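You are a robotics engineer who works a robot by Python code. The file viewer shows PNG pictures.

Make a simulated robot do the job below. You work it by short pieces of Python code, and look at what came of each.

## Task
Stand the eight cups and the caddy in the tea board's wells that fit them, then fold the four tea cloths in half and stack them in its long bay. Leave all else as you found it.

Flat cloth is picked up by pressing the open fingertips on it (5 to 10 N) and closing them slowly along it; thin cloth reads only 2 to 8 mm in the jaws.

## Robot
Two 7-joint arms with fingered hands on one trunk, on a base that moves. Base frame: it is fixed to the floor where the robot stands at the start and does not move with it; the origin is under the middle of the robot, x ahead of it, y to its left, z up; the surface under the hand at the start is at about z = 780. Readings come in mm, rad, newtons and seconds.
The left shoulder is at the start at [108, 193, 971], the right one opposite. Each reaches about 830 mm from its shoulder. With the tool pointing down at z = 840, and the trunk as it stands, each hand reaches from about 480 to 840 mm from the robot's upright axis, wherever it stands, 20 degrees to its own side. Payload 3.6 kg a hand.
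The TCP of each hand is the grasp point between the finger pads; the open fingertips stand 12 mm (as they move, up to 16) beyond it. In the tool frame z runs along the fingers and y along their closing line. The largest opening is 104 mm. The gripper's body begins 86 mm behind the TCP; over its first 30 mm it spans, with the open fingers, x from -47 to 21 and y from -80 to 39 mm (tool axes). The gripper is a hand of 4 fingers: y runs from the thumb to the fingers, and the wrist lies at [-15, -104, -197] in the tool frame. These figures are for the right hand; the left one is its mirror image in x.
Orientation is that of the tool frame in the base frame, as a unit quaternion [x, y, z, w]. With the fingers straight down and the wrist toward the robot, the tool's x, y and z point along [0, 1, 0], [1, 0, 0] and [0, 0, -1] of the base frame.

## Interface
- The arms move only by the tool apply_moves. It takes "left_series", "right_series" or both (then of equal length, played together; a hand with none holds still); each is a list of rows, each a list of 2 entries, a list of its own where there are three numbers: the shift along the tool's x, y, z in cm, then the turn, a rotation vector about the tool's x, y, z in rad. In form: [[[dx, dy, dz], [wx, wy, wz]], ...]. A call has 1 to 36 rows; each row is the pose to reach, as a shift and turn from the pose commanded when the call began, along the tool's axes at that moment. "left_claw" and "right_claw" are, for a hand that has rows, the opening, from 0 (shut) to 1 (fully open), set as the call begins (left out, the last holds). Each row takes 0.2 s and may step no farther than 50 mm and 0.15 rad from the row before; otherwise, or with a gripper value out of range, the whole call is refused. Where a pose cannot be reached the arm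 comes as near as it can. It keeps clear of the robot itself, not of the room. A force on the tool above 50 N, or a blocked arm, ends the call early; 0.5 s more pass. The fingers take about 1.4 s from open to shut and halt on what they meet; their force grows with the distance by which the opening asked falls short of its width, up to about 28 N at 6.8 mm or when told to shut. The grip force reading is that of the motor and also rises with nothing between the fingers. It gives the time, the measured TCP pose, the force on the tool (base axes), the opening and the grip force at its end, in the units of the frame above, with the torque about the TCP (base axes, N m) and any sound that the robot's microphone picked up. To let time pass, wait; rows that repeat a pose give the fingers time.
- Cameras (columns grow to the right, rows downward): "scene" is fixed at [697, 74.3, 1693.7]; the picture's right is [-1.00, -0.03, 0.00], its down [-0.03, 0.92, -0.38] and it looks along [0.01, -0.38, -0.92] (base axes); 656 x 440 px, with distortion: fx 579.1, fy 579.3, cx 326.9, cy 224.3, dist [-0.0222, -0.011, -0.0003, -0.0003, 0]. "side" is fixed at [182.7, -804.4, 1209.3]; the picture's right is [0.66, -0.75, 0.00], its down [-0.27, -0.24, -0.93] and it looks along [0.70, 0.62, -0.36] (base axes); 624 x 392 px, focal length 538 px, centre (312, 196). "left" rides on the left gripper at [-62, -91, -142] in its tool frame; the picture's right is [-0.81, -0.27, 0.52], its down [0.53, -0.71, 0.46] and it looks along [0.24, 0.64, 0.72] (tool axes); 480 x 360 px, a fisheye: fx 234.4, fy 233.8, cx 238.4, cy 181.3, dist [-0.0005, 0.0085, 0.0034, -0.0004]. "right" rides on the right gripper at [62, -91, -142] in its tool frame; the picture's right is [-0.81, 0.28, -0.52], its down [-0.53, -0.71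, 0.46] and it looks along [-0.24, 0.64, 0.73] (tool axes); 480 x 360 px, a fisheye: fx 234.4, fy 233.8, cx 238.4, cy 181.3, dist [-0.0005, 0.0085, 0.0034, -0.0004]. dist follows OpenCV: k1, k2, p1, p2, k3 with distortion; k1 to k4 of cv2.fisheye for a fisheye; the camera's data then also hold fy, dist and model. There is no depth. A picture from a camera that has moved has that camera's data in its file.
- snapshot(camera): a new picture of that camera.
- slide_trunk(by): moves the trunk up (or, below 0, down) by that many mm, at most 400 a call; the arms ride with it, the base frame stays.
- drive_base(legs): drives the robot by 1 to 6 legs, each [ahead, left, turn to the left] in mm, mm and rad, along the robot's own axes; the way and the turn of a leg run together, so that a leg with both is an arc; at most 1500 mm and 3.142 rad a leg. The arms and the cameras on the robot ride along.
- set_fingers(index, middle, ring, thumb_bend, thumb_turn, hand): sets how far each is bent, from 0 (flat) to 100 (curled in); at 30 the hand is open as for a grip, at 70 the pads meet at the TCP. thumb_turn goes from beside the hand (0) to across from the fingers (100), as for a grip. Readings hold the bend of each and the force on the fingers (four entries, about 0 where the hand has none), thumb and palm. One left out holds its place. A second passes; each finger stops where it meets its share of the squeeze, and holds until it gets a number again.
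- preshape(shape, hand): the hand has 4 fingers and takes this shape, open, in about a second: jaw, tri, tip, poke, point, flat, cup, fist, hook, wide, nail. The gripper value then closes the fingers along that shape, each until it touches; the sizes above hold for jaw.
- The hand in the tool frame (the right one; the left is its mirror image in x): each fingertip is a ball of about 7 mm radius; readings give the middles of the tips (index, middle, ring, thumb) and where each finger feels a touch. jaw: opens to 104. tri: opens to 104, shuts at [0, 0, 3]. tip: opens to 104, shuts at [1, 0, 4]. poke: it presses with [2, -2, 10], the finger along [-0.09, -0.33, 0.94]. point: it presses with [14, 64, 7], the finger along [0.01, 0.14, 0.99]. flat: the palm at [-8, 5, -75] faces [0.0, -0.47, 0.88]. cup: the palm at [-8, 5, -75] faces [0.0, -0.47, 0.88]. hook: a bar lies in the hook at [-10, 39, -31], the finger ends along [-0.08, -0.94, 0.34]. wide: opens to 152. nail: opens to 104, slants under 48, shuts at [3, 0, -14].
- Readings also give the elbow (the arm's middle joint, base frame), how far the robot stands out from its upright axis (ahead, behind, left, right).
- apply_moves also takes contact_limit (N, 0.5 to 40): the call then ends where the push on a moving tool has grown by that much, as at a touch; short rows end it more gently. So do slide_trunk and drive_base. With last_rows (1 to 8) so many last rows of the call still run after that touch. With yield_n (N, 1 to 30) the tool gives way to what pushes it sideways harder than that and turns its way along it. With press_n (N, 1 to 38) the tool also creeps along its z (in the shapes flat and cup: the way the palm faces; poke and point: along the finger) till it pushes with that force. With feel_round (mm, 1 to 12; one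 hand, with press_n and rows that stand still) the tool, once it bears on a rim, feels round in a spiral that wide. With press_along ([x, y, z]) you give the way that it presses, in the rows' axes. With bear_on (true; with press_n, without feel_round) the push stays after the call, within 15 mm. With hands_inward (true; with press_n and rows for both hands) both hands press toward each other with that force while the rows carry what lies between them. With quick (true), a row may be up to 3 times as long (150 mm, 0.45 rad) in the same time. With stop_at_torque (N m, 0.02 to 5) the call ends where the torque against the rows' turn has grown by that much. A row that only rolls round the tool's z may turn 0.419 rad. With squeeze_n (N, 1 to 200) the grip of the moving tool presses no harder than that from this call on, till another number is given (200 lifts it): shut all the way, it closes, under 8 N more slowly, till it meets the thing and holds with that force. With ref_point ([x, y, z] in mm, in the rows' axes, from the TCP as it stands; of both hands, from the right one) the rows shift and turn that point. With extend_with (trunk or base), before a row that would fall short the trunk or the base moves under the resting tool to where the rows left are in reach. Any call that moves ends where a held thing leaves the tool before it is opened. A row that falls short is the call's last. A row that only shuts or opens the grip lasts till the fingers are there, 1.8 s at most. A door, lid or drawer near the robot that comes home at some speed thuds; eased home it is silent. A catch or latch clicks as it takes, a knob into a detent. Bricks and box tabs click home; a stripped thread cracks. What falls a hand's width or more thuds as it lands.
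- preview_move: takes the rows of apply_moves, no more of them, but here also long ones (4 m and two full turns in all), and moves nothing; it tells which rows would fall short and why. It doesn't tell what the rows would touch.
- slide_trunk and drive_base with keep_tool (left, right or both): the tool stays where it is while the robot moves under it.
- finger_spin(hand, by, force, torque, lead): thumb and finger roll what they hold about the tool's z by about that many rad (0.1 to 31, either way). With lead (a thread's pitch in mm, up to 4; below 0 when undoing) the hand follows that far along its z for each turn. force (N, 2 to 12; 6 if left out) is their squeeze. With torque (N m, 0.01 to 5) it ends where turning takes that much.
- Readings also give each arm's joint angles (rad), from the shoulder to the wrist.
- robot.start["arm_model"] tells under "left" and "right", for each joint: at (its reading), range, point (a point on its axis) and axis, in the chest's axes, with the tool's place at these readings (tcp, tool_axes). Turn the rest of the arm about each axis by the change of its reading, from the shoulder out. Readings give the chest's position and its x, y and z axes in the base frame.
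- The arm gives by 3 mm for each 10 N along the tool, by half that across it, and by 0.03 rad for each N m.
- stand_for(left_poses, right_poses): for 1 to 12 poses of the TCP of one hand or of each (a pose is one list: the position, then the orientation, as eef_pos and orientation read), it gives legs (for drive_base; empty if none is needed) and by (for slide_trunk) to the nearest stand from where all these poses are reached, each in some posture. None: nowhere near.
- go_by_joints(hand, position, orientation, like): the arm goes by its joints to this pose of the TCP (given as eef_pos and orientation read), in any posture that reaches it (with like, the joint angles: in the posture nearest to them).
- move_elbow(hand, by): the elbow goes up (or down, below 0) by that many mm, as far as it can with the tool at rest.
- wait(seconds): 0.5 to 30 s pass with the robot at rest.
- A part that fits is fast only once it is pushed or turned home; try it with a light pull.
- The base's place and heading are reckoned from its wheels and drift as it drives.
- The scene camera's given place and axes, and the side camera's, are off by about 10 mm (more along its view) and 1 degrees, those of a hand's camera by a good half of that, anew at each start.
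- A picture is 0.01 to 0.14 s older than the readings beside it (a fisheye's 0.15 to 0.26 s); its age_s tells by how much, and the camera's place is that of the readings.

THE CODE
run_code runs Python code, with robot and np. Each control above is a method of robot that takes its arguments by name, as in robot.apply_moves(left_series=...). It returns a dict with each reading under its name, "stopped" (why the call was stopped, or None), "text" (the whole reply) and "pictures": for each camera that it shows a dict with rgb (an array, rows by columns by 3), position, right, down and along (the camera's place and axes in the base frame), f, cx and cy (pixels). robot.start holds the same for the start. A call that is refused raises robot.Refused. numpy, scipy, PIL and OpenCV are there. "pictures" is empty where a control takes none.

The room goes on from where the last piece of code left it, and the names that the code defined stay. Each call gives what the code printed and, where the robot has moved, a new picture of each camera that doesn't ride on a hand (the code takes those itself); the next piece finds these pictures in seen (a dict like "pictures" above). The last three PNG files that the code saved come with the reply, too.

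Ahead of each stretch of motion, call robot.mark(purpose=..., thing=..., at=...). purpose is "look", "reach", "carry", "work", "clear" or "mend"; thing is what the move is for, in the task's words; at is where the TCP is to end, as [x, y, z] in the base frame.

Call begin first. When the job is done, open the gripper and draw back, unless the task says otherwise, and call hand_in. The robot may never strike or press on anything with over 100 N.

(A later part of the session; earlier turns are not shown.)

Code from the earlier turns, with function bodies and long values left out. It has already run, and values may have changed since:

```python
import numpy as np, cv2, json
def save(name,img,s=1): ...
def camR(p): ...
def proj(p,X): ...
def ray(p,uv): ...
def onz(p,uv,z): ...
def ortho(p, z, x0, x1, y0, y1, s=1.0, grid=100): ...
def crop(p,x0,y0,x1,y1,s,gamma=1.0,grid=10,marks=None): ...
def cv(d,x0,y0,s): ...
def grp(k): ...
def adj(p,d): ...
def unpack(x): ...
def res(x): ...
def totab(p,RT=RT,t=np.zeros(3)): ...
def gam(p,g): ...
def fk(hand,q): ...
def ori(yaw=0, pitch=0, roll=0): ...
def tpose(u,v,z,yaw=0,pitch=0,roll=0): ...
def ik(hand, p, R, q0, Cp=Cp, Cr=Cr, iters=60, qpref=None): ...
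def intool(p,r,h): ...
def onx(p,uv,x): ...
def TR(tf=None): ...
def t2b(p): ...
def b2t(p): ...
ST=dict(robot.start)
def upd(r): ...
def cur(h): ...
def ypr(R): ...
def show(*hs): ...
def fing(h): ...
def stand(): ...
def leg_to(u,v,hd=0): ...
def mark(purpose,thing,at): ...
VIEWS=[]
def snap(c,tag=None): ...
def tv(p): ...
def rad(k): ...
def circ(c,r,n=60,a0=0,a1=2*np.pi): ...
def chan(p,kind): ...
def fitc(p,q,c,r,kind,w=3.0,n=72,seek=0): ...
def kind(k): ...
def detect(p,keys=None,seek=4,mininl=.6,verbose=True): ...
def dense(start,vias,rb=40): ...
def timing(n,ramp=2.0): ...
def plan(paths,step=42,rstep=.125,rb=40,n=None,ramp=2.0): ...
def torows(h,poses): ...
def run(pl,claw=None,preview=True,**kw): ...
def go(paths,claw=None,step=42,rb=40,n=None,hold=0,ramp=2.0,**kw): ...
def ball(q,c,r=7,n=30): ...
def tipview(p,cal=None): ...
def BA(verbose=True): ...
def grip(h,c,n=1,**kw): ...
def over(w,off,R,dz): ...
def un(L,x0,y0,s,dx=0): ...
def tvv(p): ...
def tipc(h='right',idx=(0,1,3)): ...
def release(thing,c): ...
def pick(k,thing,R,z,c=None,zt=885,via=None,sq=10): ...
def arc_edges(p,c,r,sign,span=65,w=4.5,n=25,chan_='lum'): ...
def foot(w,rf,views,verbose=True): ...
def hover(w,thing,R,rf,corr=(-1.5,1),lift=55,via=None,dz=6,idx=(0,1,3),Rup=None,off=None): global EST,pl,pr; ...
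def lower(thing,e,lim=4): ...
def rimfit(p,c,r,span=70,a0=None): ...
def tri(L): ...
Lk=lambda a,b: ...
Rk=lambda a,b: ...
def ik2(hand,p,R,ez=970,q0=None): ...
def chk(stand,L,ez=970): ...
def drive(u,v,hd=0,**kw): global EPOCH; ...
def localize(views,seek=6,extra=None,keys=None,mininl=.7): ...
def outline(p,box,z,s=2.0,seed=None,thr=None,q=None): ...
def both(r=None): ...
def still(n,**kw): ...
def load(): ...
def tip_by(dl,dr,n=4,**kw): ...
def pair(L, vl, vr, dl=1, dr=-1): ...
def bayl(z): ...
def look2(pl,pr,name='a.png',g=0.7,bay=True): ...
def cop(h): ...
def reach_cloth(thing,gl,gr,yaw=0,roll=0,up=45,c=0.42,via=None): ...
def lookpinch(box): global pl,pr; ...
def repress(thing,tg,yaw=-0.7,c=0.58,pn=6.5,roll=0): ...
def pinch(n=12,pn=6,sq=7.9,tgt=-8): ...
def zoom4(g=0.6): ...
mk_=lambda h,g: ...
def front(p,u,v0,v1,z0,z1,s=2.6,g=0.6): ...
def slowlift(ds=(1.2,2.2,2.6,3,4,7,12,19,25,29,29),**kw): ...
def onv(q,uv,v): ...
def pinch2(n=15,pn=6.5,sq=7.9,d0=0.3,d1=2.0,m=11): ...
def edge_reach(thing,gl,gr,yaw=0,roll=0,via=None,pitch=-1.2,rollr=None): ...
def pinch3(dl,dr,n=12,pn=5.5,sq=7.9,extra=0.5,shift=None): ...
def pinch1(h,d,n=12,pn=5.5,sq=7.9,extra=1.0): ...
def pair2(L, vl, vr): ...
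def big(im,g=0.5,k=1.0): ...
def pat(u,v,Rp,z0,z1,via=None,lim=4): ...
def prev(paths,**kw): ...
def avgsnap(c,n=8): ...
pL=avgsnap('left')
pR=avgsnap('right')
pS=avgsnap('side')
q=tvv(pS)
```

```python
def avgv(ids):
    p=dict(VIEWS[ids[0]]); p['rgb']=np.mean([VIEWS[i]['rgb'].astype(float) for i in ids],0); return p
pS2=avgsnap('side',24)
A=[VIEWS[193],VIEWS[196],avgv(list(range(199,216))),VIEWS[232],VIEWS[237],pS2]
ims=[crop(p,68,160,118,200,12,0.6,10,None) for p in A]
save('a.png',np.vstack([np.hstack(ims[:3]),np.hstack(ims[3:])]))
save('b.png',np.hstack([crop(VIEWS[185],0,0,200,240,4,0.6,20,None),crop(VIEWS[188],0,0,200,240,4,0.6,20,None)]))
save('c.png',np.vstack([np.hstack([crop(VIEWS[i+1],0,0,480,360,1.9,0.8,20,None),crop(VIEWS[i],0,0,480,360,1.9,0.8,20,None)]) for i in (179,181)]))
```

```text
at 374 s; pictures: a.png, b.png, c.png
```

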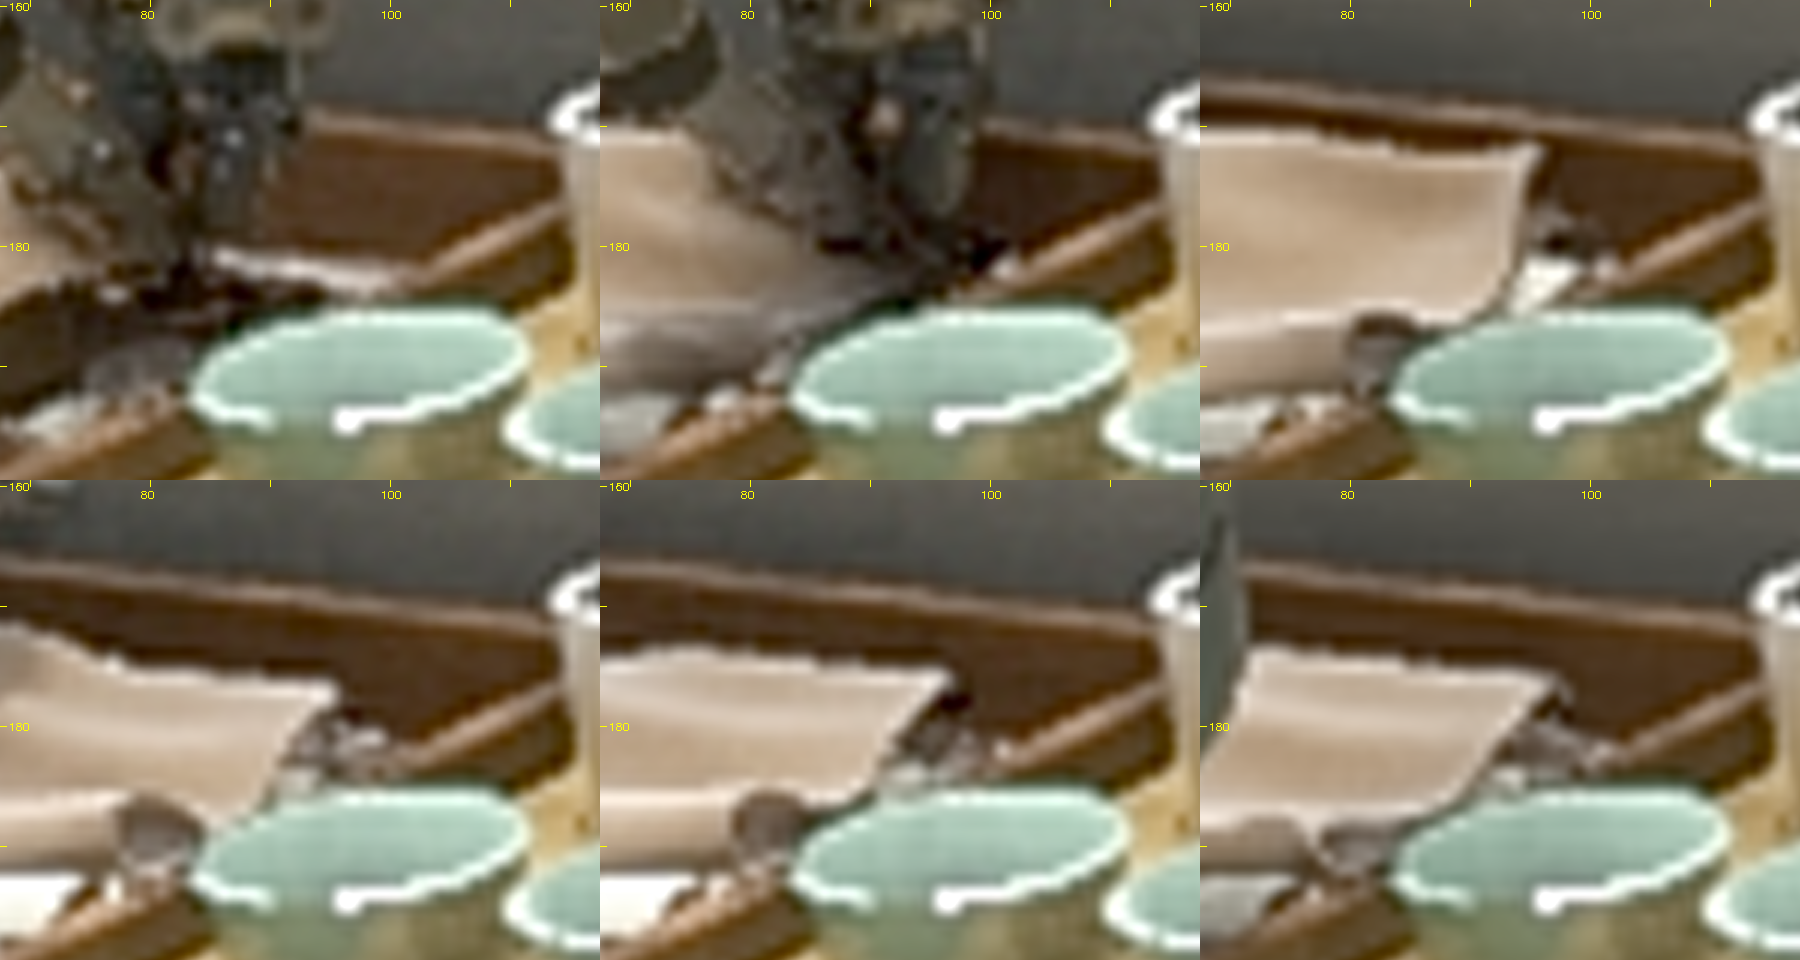

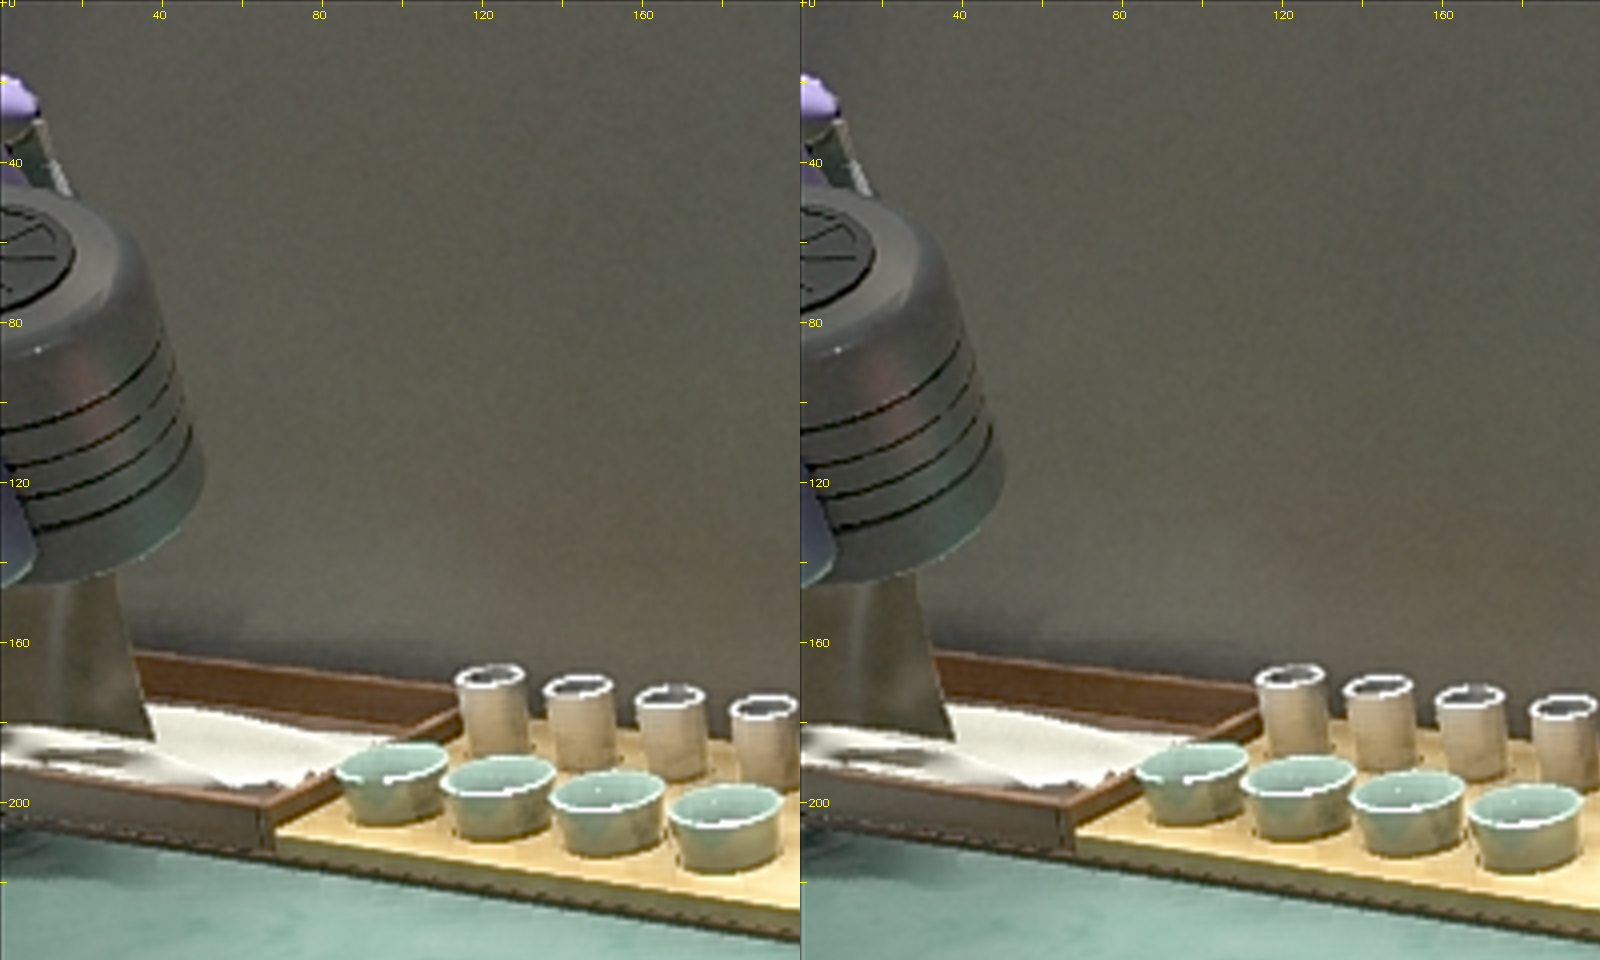

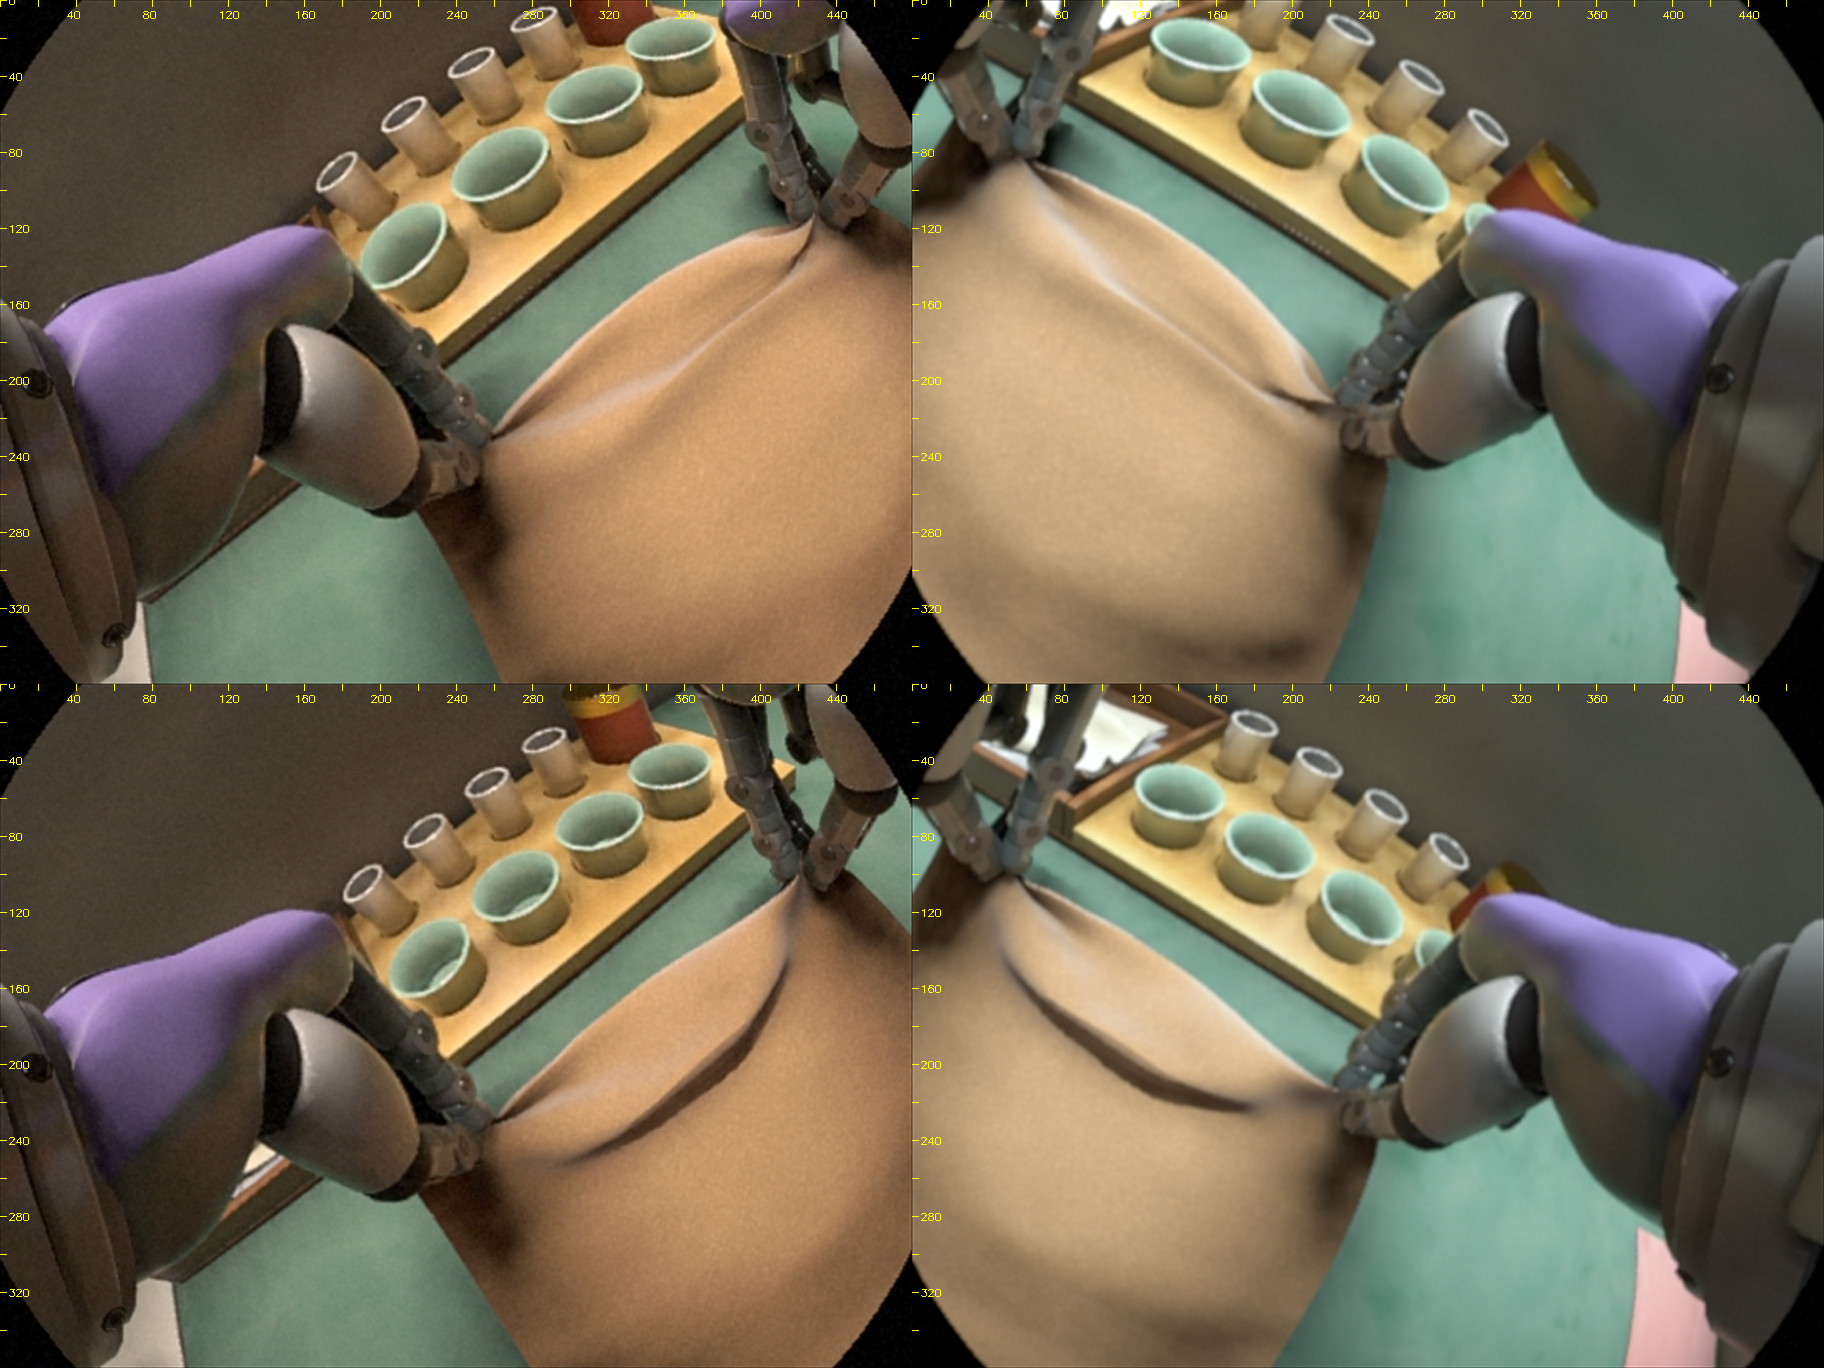

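```python
for p_ in (0,3,6,9):
    R2=ori(0,p_,0)
    print(p_,end=' ')
    prev({'left':[(np.array([700,240,900.]),ori(0,8),60),(np.array([722,228,850.]),R2,25),(np.array([722,228,809.]),R2)],'right':[(np.array([722,30,860.]),R2,35),(np.array([722,30,809.]),R2)]},step=36)
print(ST['stands out'],ST['trunk travel left (down, up)'],stand())
save('a.png',np.hstack([ortho(gam(tv(p),.9),803,660,830,-30,280,3,10) for p in (pL,pR)]))
```

```text
0 every row is in reach
left fingertips at the last pose, as now bent (base frame): [[598.0, 501.0, 805.0], [591.0, 517.0, 805.0], [558.0, 521.0, 864.0], [554.0, 492.0, 806.0]]
right fingertips at the last pose, as now bent (base frame): [[737.0, 371.0, 835.0], [755.0, 353.0, 829.0], [756.0, 330.0, 833.0], [688.0, 381.0, 857.0]]
3 every row is in reach
left fingertips at the last pose, as now bent (base frame): [[598.0, 501.0, 807.0], [591.0, 518.0, 806.0], [555.0, 520.0, 864.0], [554.0, 492.0, 805.0]]
right fingertips at the last pose, as now bent (base frame): [[736.0, 370.0, 840.0], [754.0, 353.0, 834.0], [755.0, 329.0, 839.0], [686.0, 380.0, 859.0]]
6 every row is in reach
left fingertips at the last pose, as now bent (base frame): [[598.0, 501.0, 808.0], [591.0, 518.0, 808.0], [552.0, 518.0, 863.0], [554.0, 492.0, 804.0]]
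right fingertips at the last pose, as now bent (base frame): [[734.0, 369.0, 845.0], [752.0, 352.0, 840.0], [753.0, 329.0, 844.0], [683.0, 378.0, 862.0]]
9 every row is in reach
left fingertips at the last pose, as now bent (base frame): [[598.0, 501.0, 809.0], [591.0, 518.0, 809.0], [550.0, 517.0, 863.0], [554.0, 492.0, 803.0]]
right fingertips at the last pose, as now bent (base frame): [[732.0, 368.0, 849.0], [751.0, 351.0, 845.0], [752.0, 328.0, 848.0], [680.0, 377.0, 865.0]]
[810.0, 300.0, 530.0, 330.0] [-207.0, 329.0] (np.float64(-48.1245372891339), np.float64(6.388848132259136), np.float64(0.004832048511818454))
at 374 s; pictures: scene, side, a.png
```

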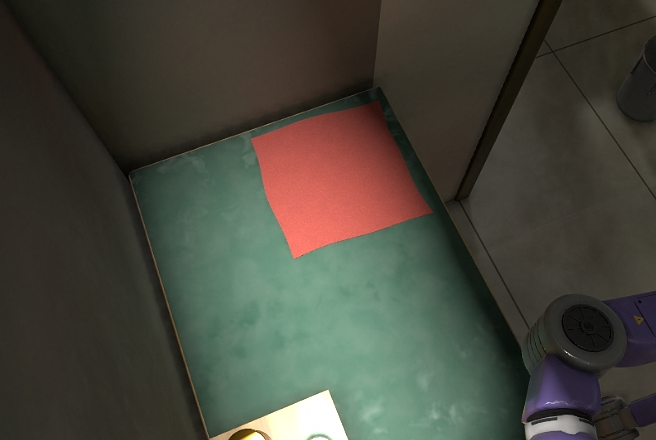

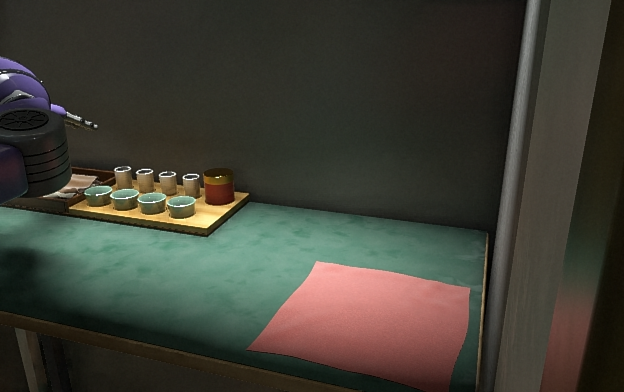

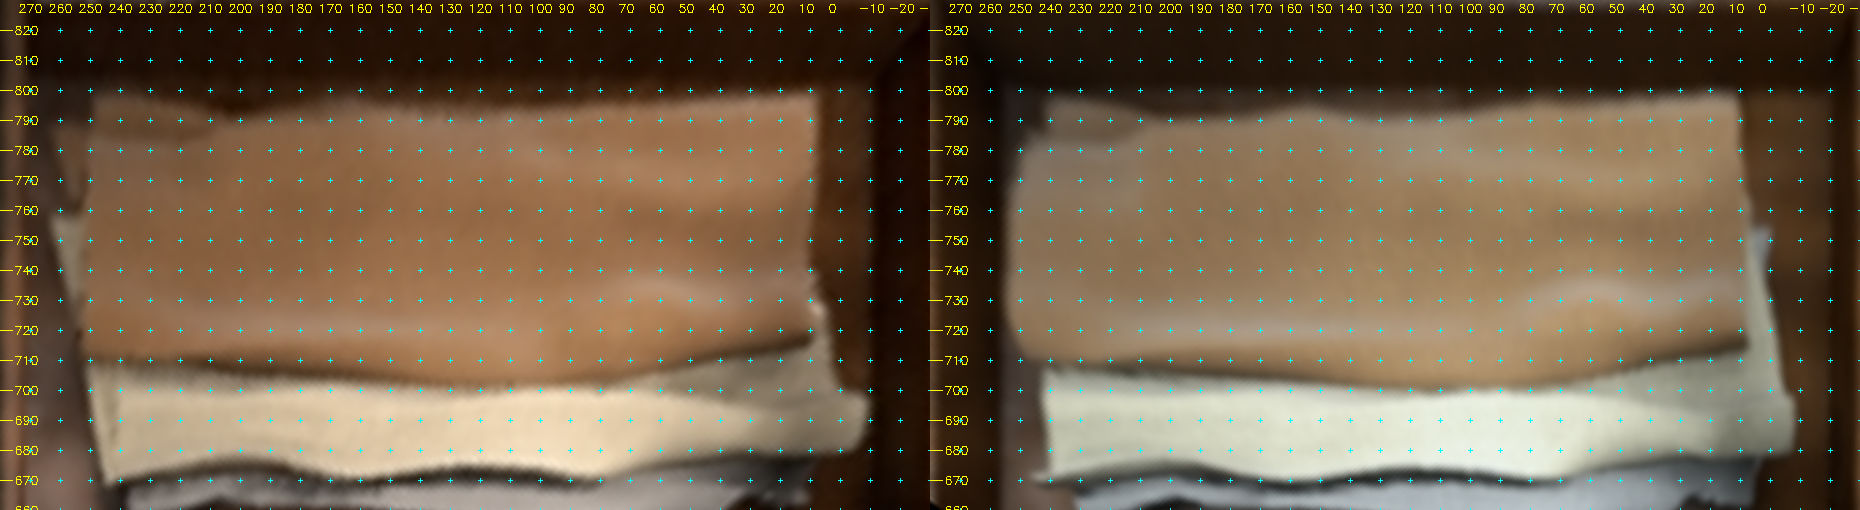

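```python
mark('mend','orange tea cloth',(724,33,810))
upd(robot.preshape(shape='tri',hand='right'))
R2=ori(0,0,0)
go({'left':[(np.array([700,245,900.]),ori(0,6),60),(np.array([721,228,850.]),R2,25),(np.array([721,228,810.]),R2)],'right':[(np.array([724,33,865.]),R2,35),(np.array([724,33,810.]),R2)]},step=36,ramp=3,claw={'left':.25,'right':.25},squeeze_n=14)
both(); load()
pr=snap('right','pinch'); pl_=snap('left','pinch'); look2(pl_,pr,bay=False,g=0.7)
save('b.png',np.hstack([crop(pl_,190,160,330,300,6,0.6,20,None),crop(pr,150,150,290,290,6,0.6,20,None)]))
save('c.png',np.hstack([crop(pl_,360,60,480,180,7,0.6,20,None),crop(pr,0,50,120,170,7,0.6,20,None)]))
```

```text
left t=377.7 [721.  227.6 810.3] [-0.3  0.1  0.1] F [ 0.1 -0.4  0.4] gap 25.9 grip 0.0 elbow [344. 328. 961.] q [ 2.15  0.5  -1.22  0.94  1.07 -1.16  0.42]
right t=377.7 [725.2  33.8 810.5] [ 0.3  0.5 -0.5] F [ 0.1 -0.1  0. ] gap 28.2 grip 0.0 elbow [ 364. -119.  989.] q [ 2.27 -0.12 -1.45  0.47  1.09 -1.1   0.67]
left tri tips [[-8.5, 19.9, 3.8], [8.3, 20.5, 4.3], [24.9, -7.8, -55.1], [0.0, -21.8, 3.4]] bend [60.0, 60.0, 95.0, 60.0, 100.0] ff [0.1, 0.0, 0.0, 0.0, 0.0, 0.0] {'left_touch': [[-11.6, 30.0, 11.8], [9.0, 50.3, -8.9], None, None]}
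right tri tips [[7.1, 20.5, 3.7], [-9.2, 19.9, 2.3], [-24.9, -6.7, -54.4], [-0.6, -21.1, 3.0]] bend [60.0, 60.0, 95.0, 59.0, 100.0] ff [0.1, 0.0, 0.0, 0.0, 0.0, 0.1] {'right_touch': [None, None, None, [29.7, 32.1, -56.1]]}
left F [ 0.1 -0.4  0.4] T [0.057 0.03  0.03 ] centre of push u,v (mm) [-60. 113.] [0.12, 0.03, 0.11]
right F [ 0.1 -0.1  0. ] T [0.013 0.005 0.   ] centre of push u,v (mm) [-10.  26.] [1.64, 0.42, 5.65]
at 378 s; pictures: scene, side, a.png, b.png, c.png
```

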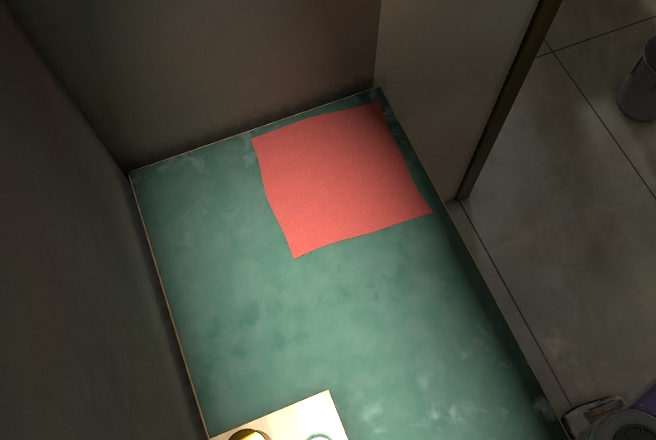

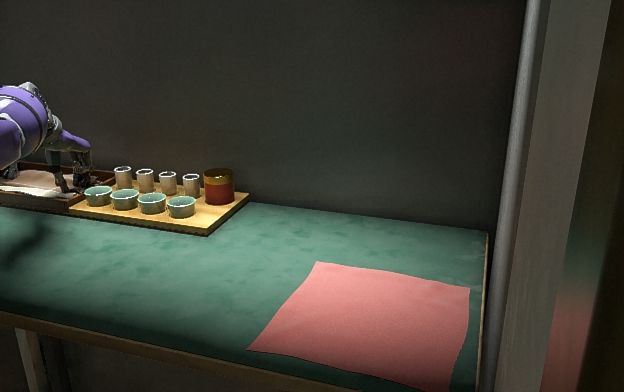

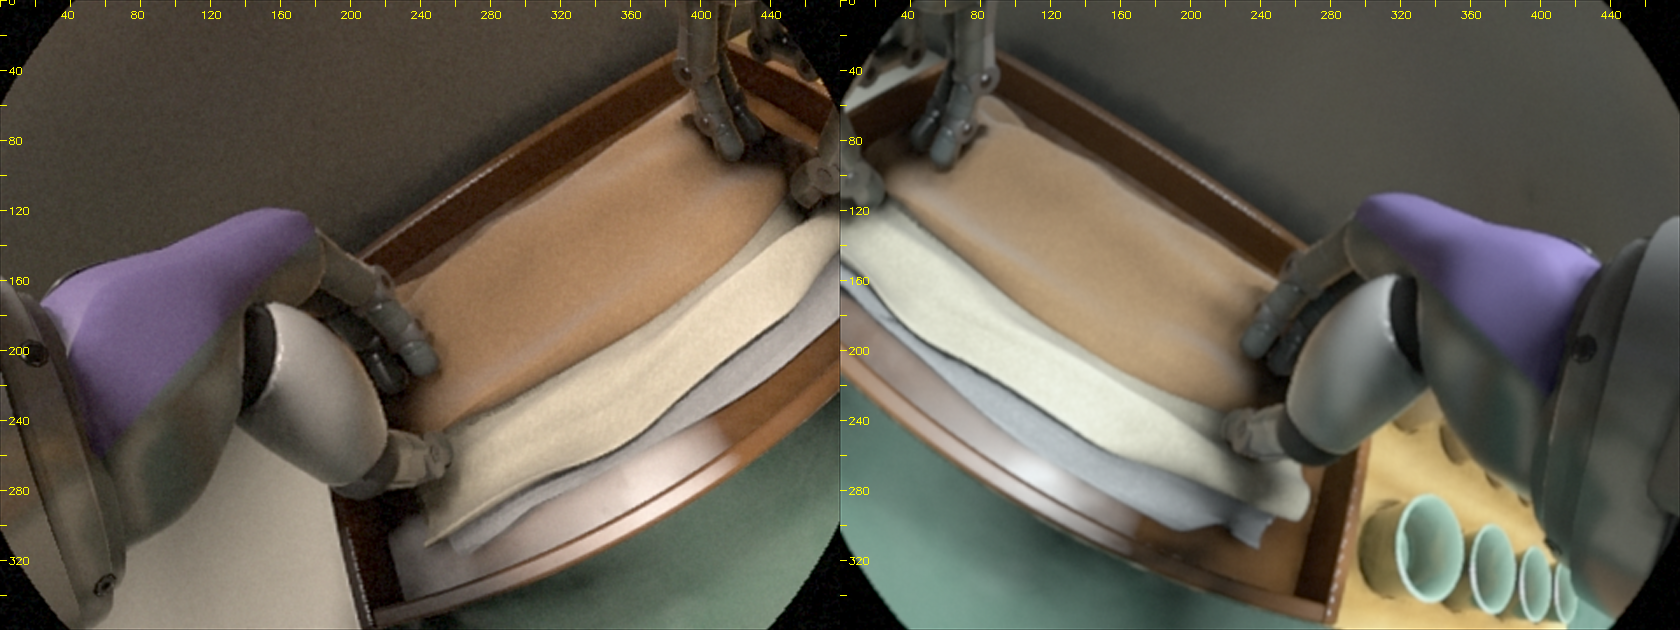

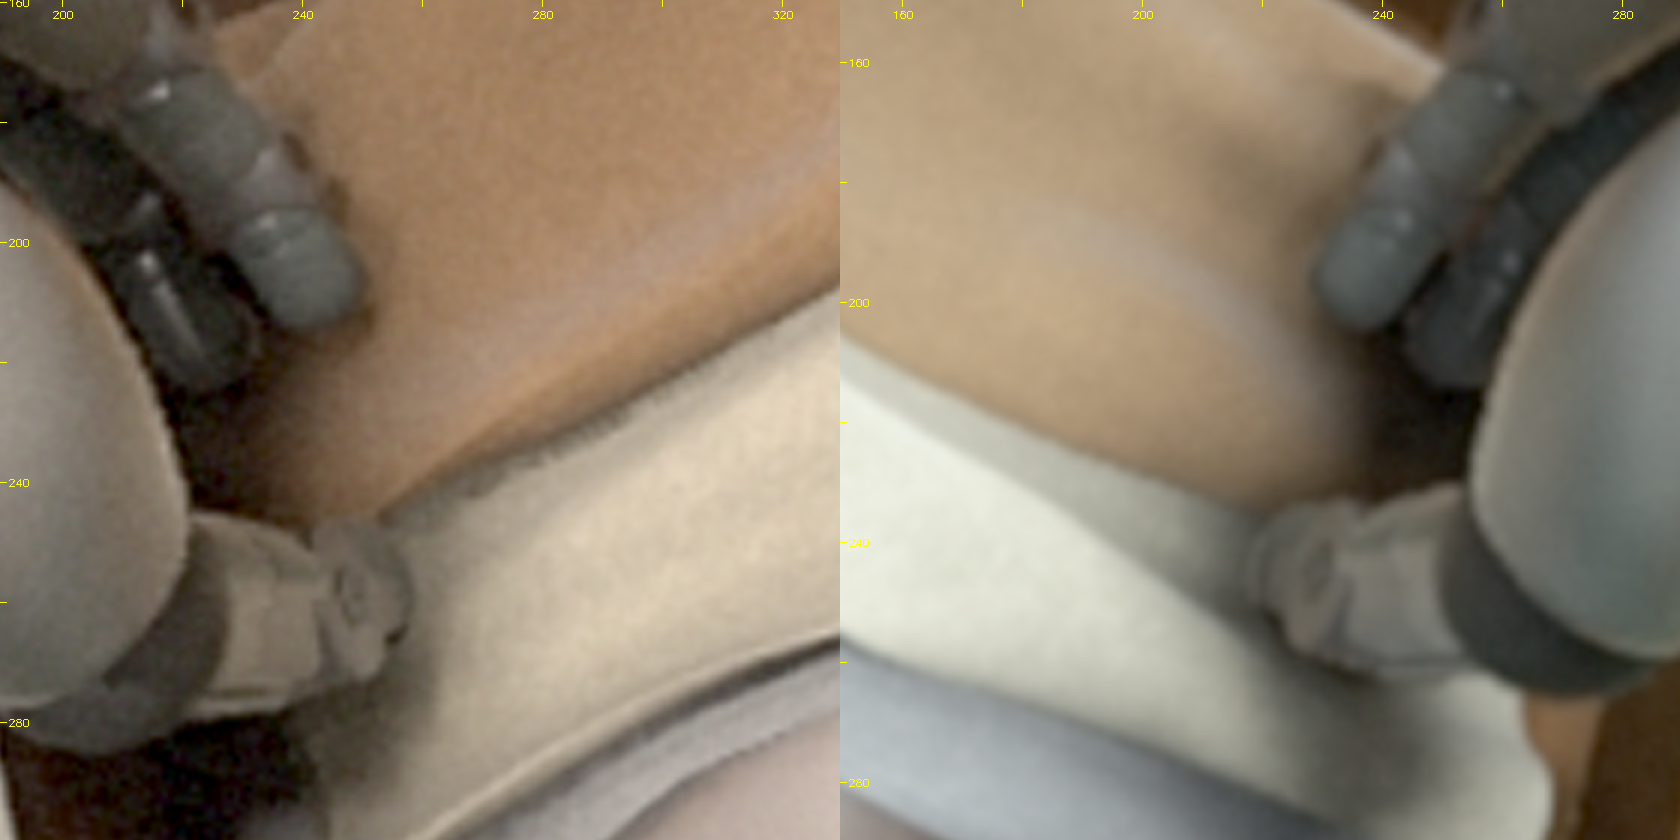

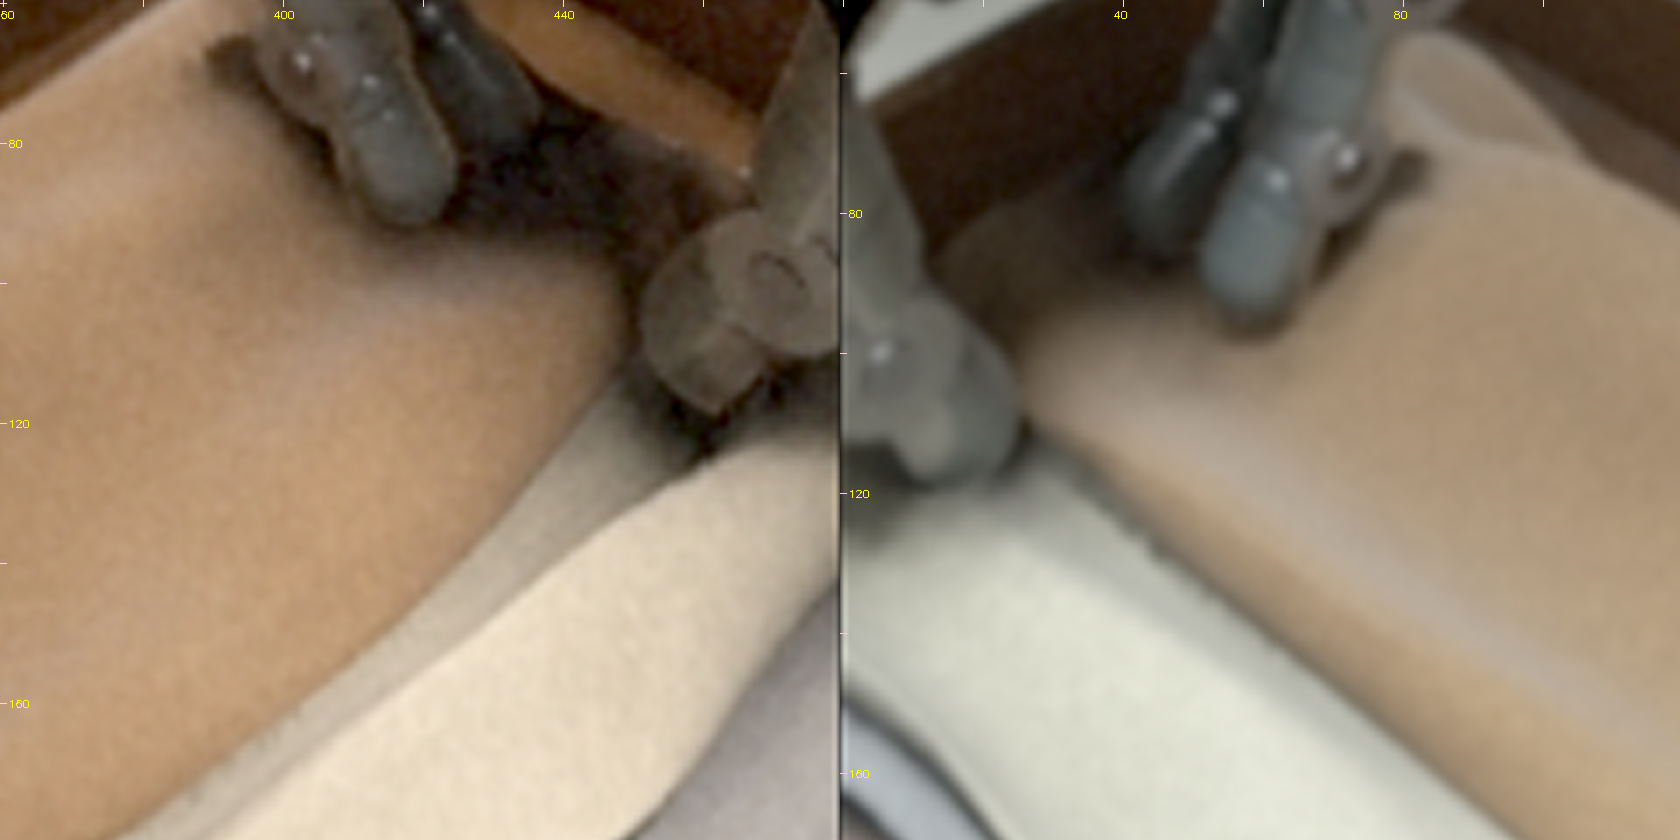

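```python
mark('mend','orange tea cloth',(724,33,825))
R2=ori(0,0,0)
run({'left':[(np.array([721.5,228,806.5]),R2)]*2,'right':[(np.array([724,33,806.5]),R2)]*2},preview=False)
both()
still(8,left_claw=0,right_claw=0,squeeze_n=7.9); both(); load()
slowlift((1.5,3.5,6,10,14,18,18))
pr=snap('right','pinch'); pl_=snap('left','pinch'); look2(pl_,pr,bay=False,g=0.7)
save('c.png',np.hstack([crop(pl_,360,60,480,180,7,0.6,20,None),crop(pr,0,50,120,170,7,0.6,20,None)]))
```

```text
left t=378.6 [721.3 227.7 806.8] [0.3 0.1 0.1] F [ 0.1 -0.2  1.7] gap 25.9 grip 0.1 elbow [344. 328. 959.] q [ 2.15  0.5  -1.22  0.94  1.06 -1.16  0.44]
right t=378.6 [723.5  33.3 806.8] [-0.3 -0.   0.2] F [0.  0.1 0.3] gap 28.3 grip 0.1 elbow [ 363. -115.  988.] q [ 2.27 -0.13 -1.45  0.46  1.09 -1.11  0.67]
left tri tips [[-8.5, 19.9, 3.8], [8.3, 20.5, 4.3], [24.9, -7.8, -55.1], [0.0, -21.8, 3.4]] bend [60.0, 60.0, 95.0, 60.0, 100.0] ff [0.1, 0.1, 0.0, 0.0, 0.1, 0.0] {'left_touch': [[-11.6, 30.0, 11.8], [9.0, 50.3, -8.9], None, None]}
right tri tips [[7.1, 20.5, 3.7], [-9.2, 19.9, 2.3], [-24.9, -6.7, -54.4], [-0.6, -21.1, 3.0]] bend [60.0, 60.0, 95.0, 59.0, 100.0] ff [0.0, 0.0, 0.1, 0.1, 0.0, 0.1] {'right_touch': [None, None, None, [29.7, 32.1, -56.1]]}
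left t=381.2 [721.2 227.4 807.1] [0.3 0.1 0.1] F [ 0.9 -1.5  2.3] gap 0.0 grip 8.4 elbow [344. 328. 959.] q [ 2.15  0.5  -1.22  0.94  1.06 -1.16  0.44]
right t=381.2 [723.3  33.7 807.1] [-0.3 -0.1  0.3] F [-0.1  1.1  1.2] gap 0.0 grip 8.1 elbow [ 364. -114.  988.] q [ 2.27 -0.13 -1.45  0.46  1.09 -1.11  0.67]
left tri tips [[-8.9, 3.5, 4.8], [9.3, 3.3, 5.4], [24.7, -5.9, -63.8], [-0.7, -10.0, 4.0]] bend [69.0, 70.0, 100.0, 70.0, 100.0] ff [0.0, 0.0, 0.1, 0.0, 0.1, 0.0] {'left_touch': [[-11.6, 30.0, 11.8], [9.0, 50.3, -8.9], None, None]}
right tri tips [[9.2, 2.5, 3.7], [-9.0, 3.8, 5.4], [-24.3, -6.7, -60.8], [-0.9, -10.1, 4.8]] bend [69.0, 70.0, 99.0, 70.0, 100.0] ff [0.1, 0.0, 0.0, 0.0, 0.0, 0.0] {'right_touch': [None, None, None, [29.7, 32.1, -56.1]]}
left F [ 0.9 -1.5  2.3] T [ 0.018 -0.008  0.02 ] centre of push u,v (mm) [3. 8.] [0.98, -0.22, 2.11]
right F [-0.1  1.1  1.2] T [-0.008 -0.018  0.   ] centre of push u,v (mm) [15. -7.] [-0.01, 0.33, 0.68]
left t=382.9 [721.2 227.2 824.6] [0.4 0.1 0.1] F [ 0.2 -1.4 -0.1] gap 0.0 grip 7.7 elbow [345. 325. 967.] q [ 2.18  0.49 -1.21  0.93  1.06 -1.19  0.42]
right t=382.9 [723.6  33.  824.4] [-0.3 -0.1  0.3] F [ 0.1  1.  -0.3] gap 0.0 grip 7.4 elbow [ 363. -112.  997.] q [ 2.3  -0.14 -1.43  0.43  1.09 -1.13  0.64]
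left tri tips [[-8.9, 3.5, 4.8], [8.7, 2.1, 4.8], [24.9, -3.9, -66.1], [-0.9, -8.7, 3.8]] bend [69.0, 71.0, 100.0, 70.0, 100.0] ff [0.0, 0.1, 0.1, 0.0, 0.0, 0.1] {'left_touch': [[-11.6, 30.0, 11.8], [9.0, 50.3, -8.9], None, None]}
right tri tips [[9.2, 2.5, 3.7], [-9.0, 3.8, 5.4], [-25.2, -4.4, -65.7], [-0.9, -10.1, 4.8]] bend [70.0, 70.0, 100.0, 70.0, 100.0] ff [0.0, 0.0, 0.0, 0.0, 0.0, 0.1] {'right_touch': [None, None, None, [29.7, 32.1, -56.1]]}
at 383 s; pictures: scene, side, a.png, c.png
```

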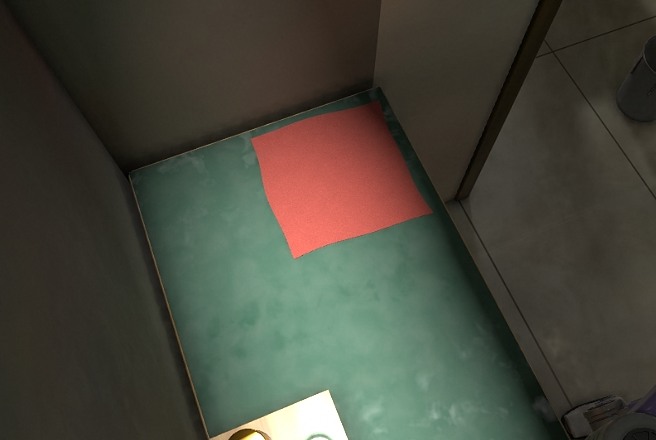

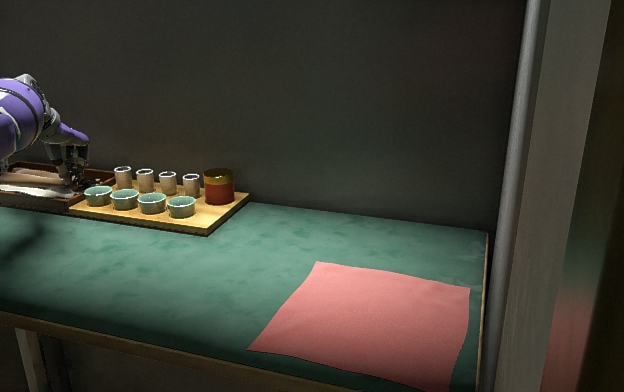

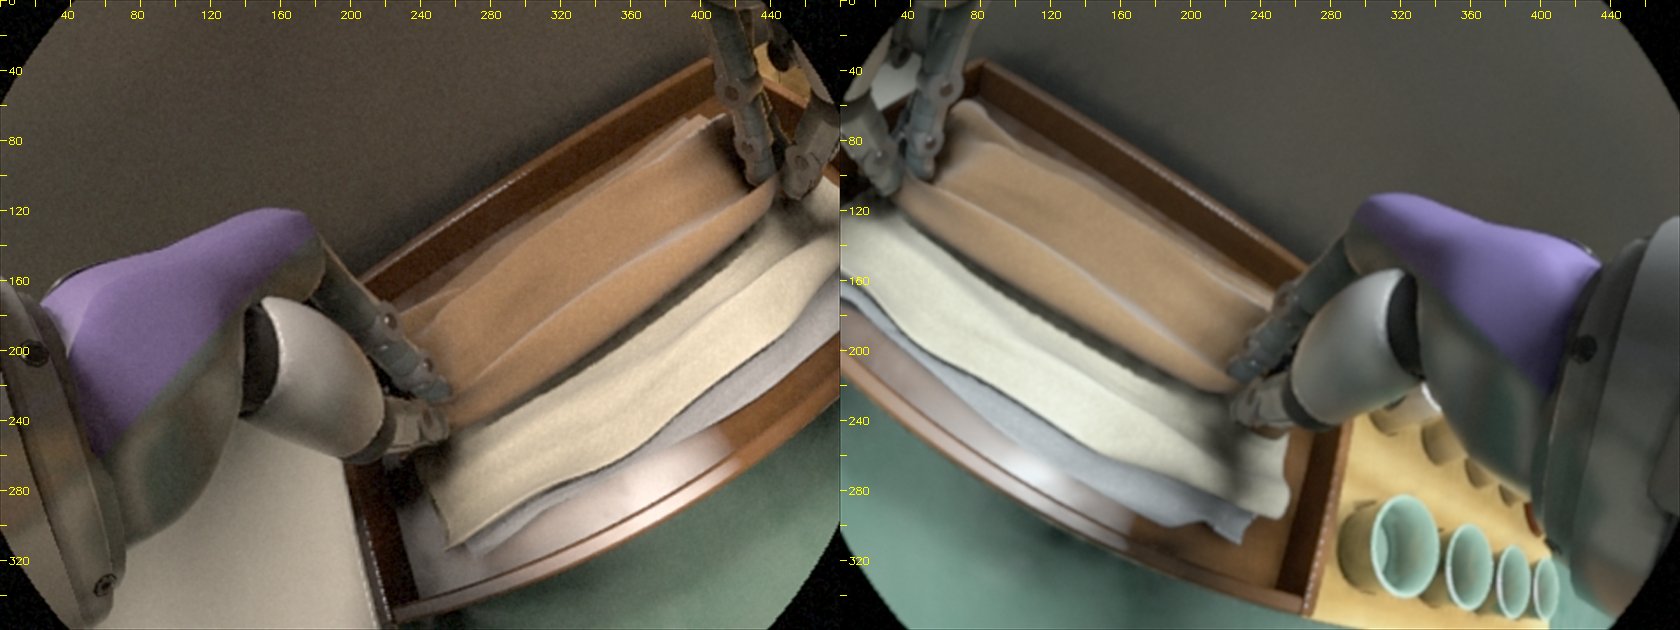

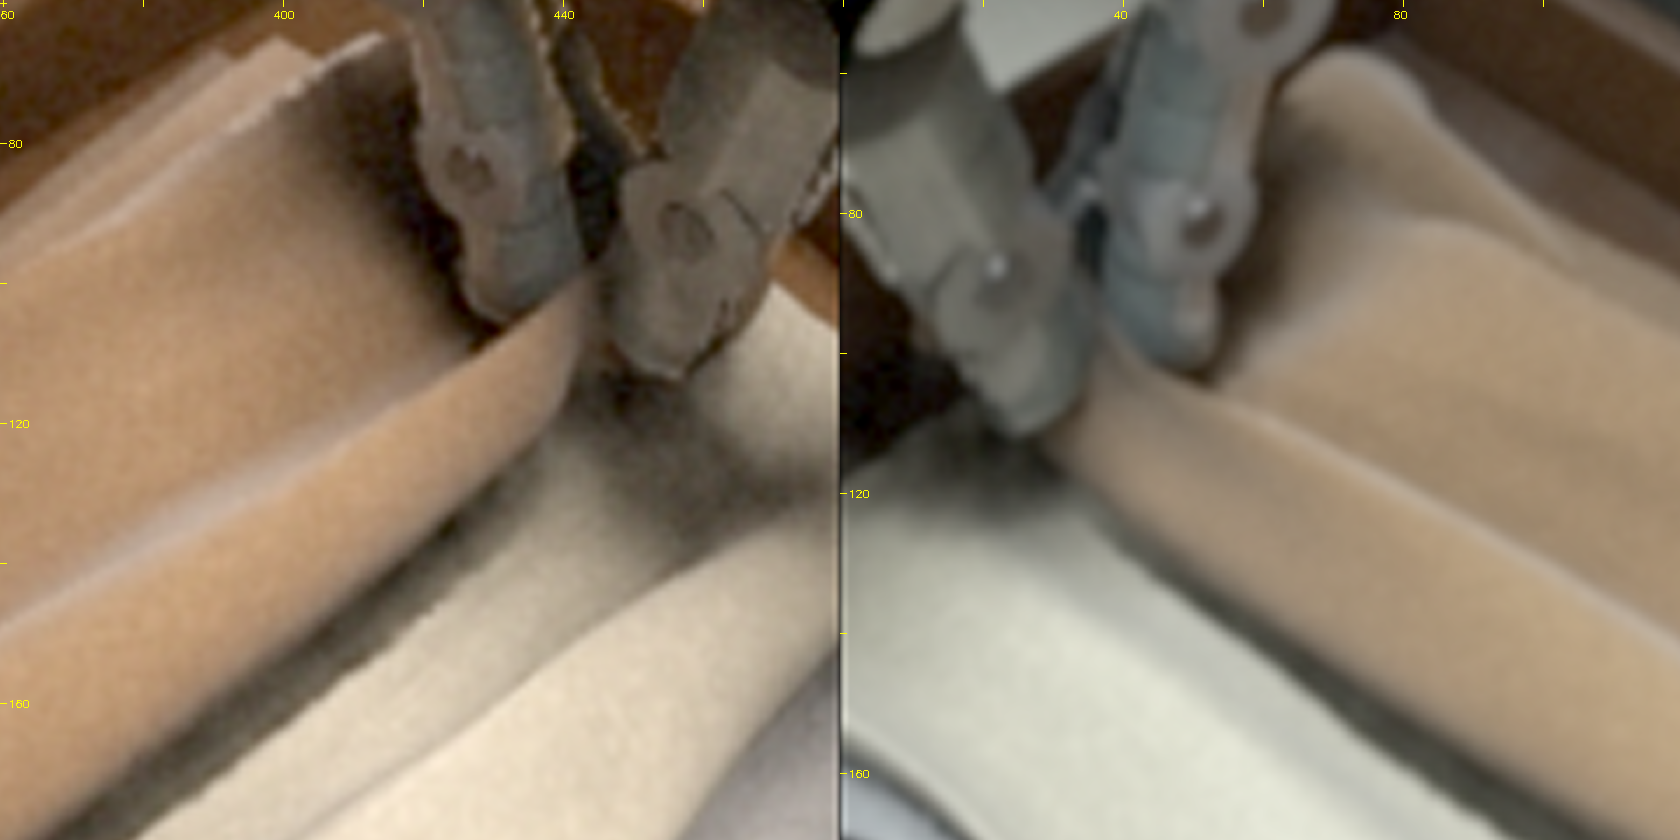

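```python
mark('mend','orange tea cloth',(745,34,960))
go({'left':[(np.array([728,226,860.]),ori(0,4),20),(np.array([745,225.5,905.]),ori(0,14),20),(np.array([748,225.5,955.]),ori(0,24))],'right':[(np.array([730,34,860.]),ori(0,4),20),(np.array([747,34.5,905.]),ori(0,14),20),(np.array([750,34.5,955.]),ori(0,24))]},step=16,ramp=2.5)
both()
pr=snap('right','hang'); pl_=snap('left','hang'); look2(pl_,pr,bay=False,g=0.6)
pd=avgsnap('side',6); save('c.png',crop(pd,0,80,150,215,7,0.6,10,None))
```

```text
left t=386.1 [748.2 225.2 954.5] [-0.5 23.8 -0.1] F [ 0.4 -0.1 -0.5] gap 0.0 grip 7.3 elbow [328. 358. 993.] q [ 2.26  0.61 -1.18  1.19  0.87 -1.02  0.6 ]
right t=386.1 [750.3  34.8 955. ] [ 0.1 23.9 -0. ] F [-0.3  0.5 -0.3] gap 0.0 grip 8.0 elbow [ 364. -173. 1041.] q [ 2.45  0.06 -1.52  0.88  0.84 -1.06  1.  ]
left tri tips [[-8.9, 3.5, 4.8], [8.7, 2.1, 4.8], [24.9, -3.9, -66.1], [-0.9, -8.7, 3.8]] bend [69.0, 71.0, 100.0, 70.0, 100.0] ff [0.0, 0.0, 0.1, 0.1, 0.1, 0.0] {'left_touch': [[-11.6, 30.0, 11.8], [9.0, 50.3, -8.9], None, None]}
right tri tips [[9.2, 2.5, 3.7], [-9.1, 3.9, 5.9], [-25.2, -4.4, -65.7], [-0.9, -10.1, 4.8]] bend [70.0, 70.0, 100.0, 70.0, 100.0] ff [0.0, 0.0, 0.0, 0.0, 0.0, 0.0] {'right_touch': [None, None, None, [29.7, 32.1, -56.1]]}
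at 390 s; pictures: scene, side, a.png, c.png
```

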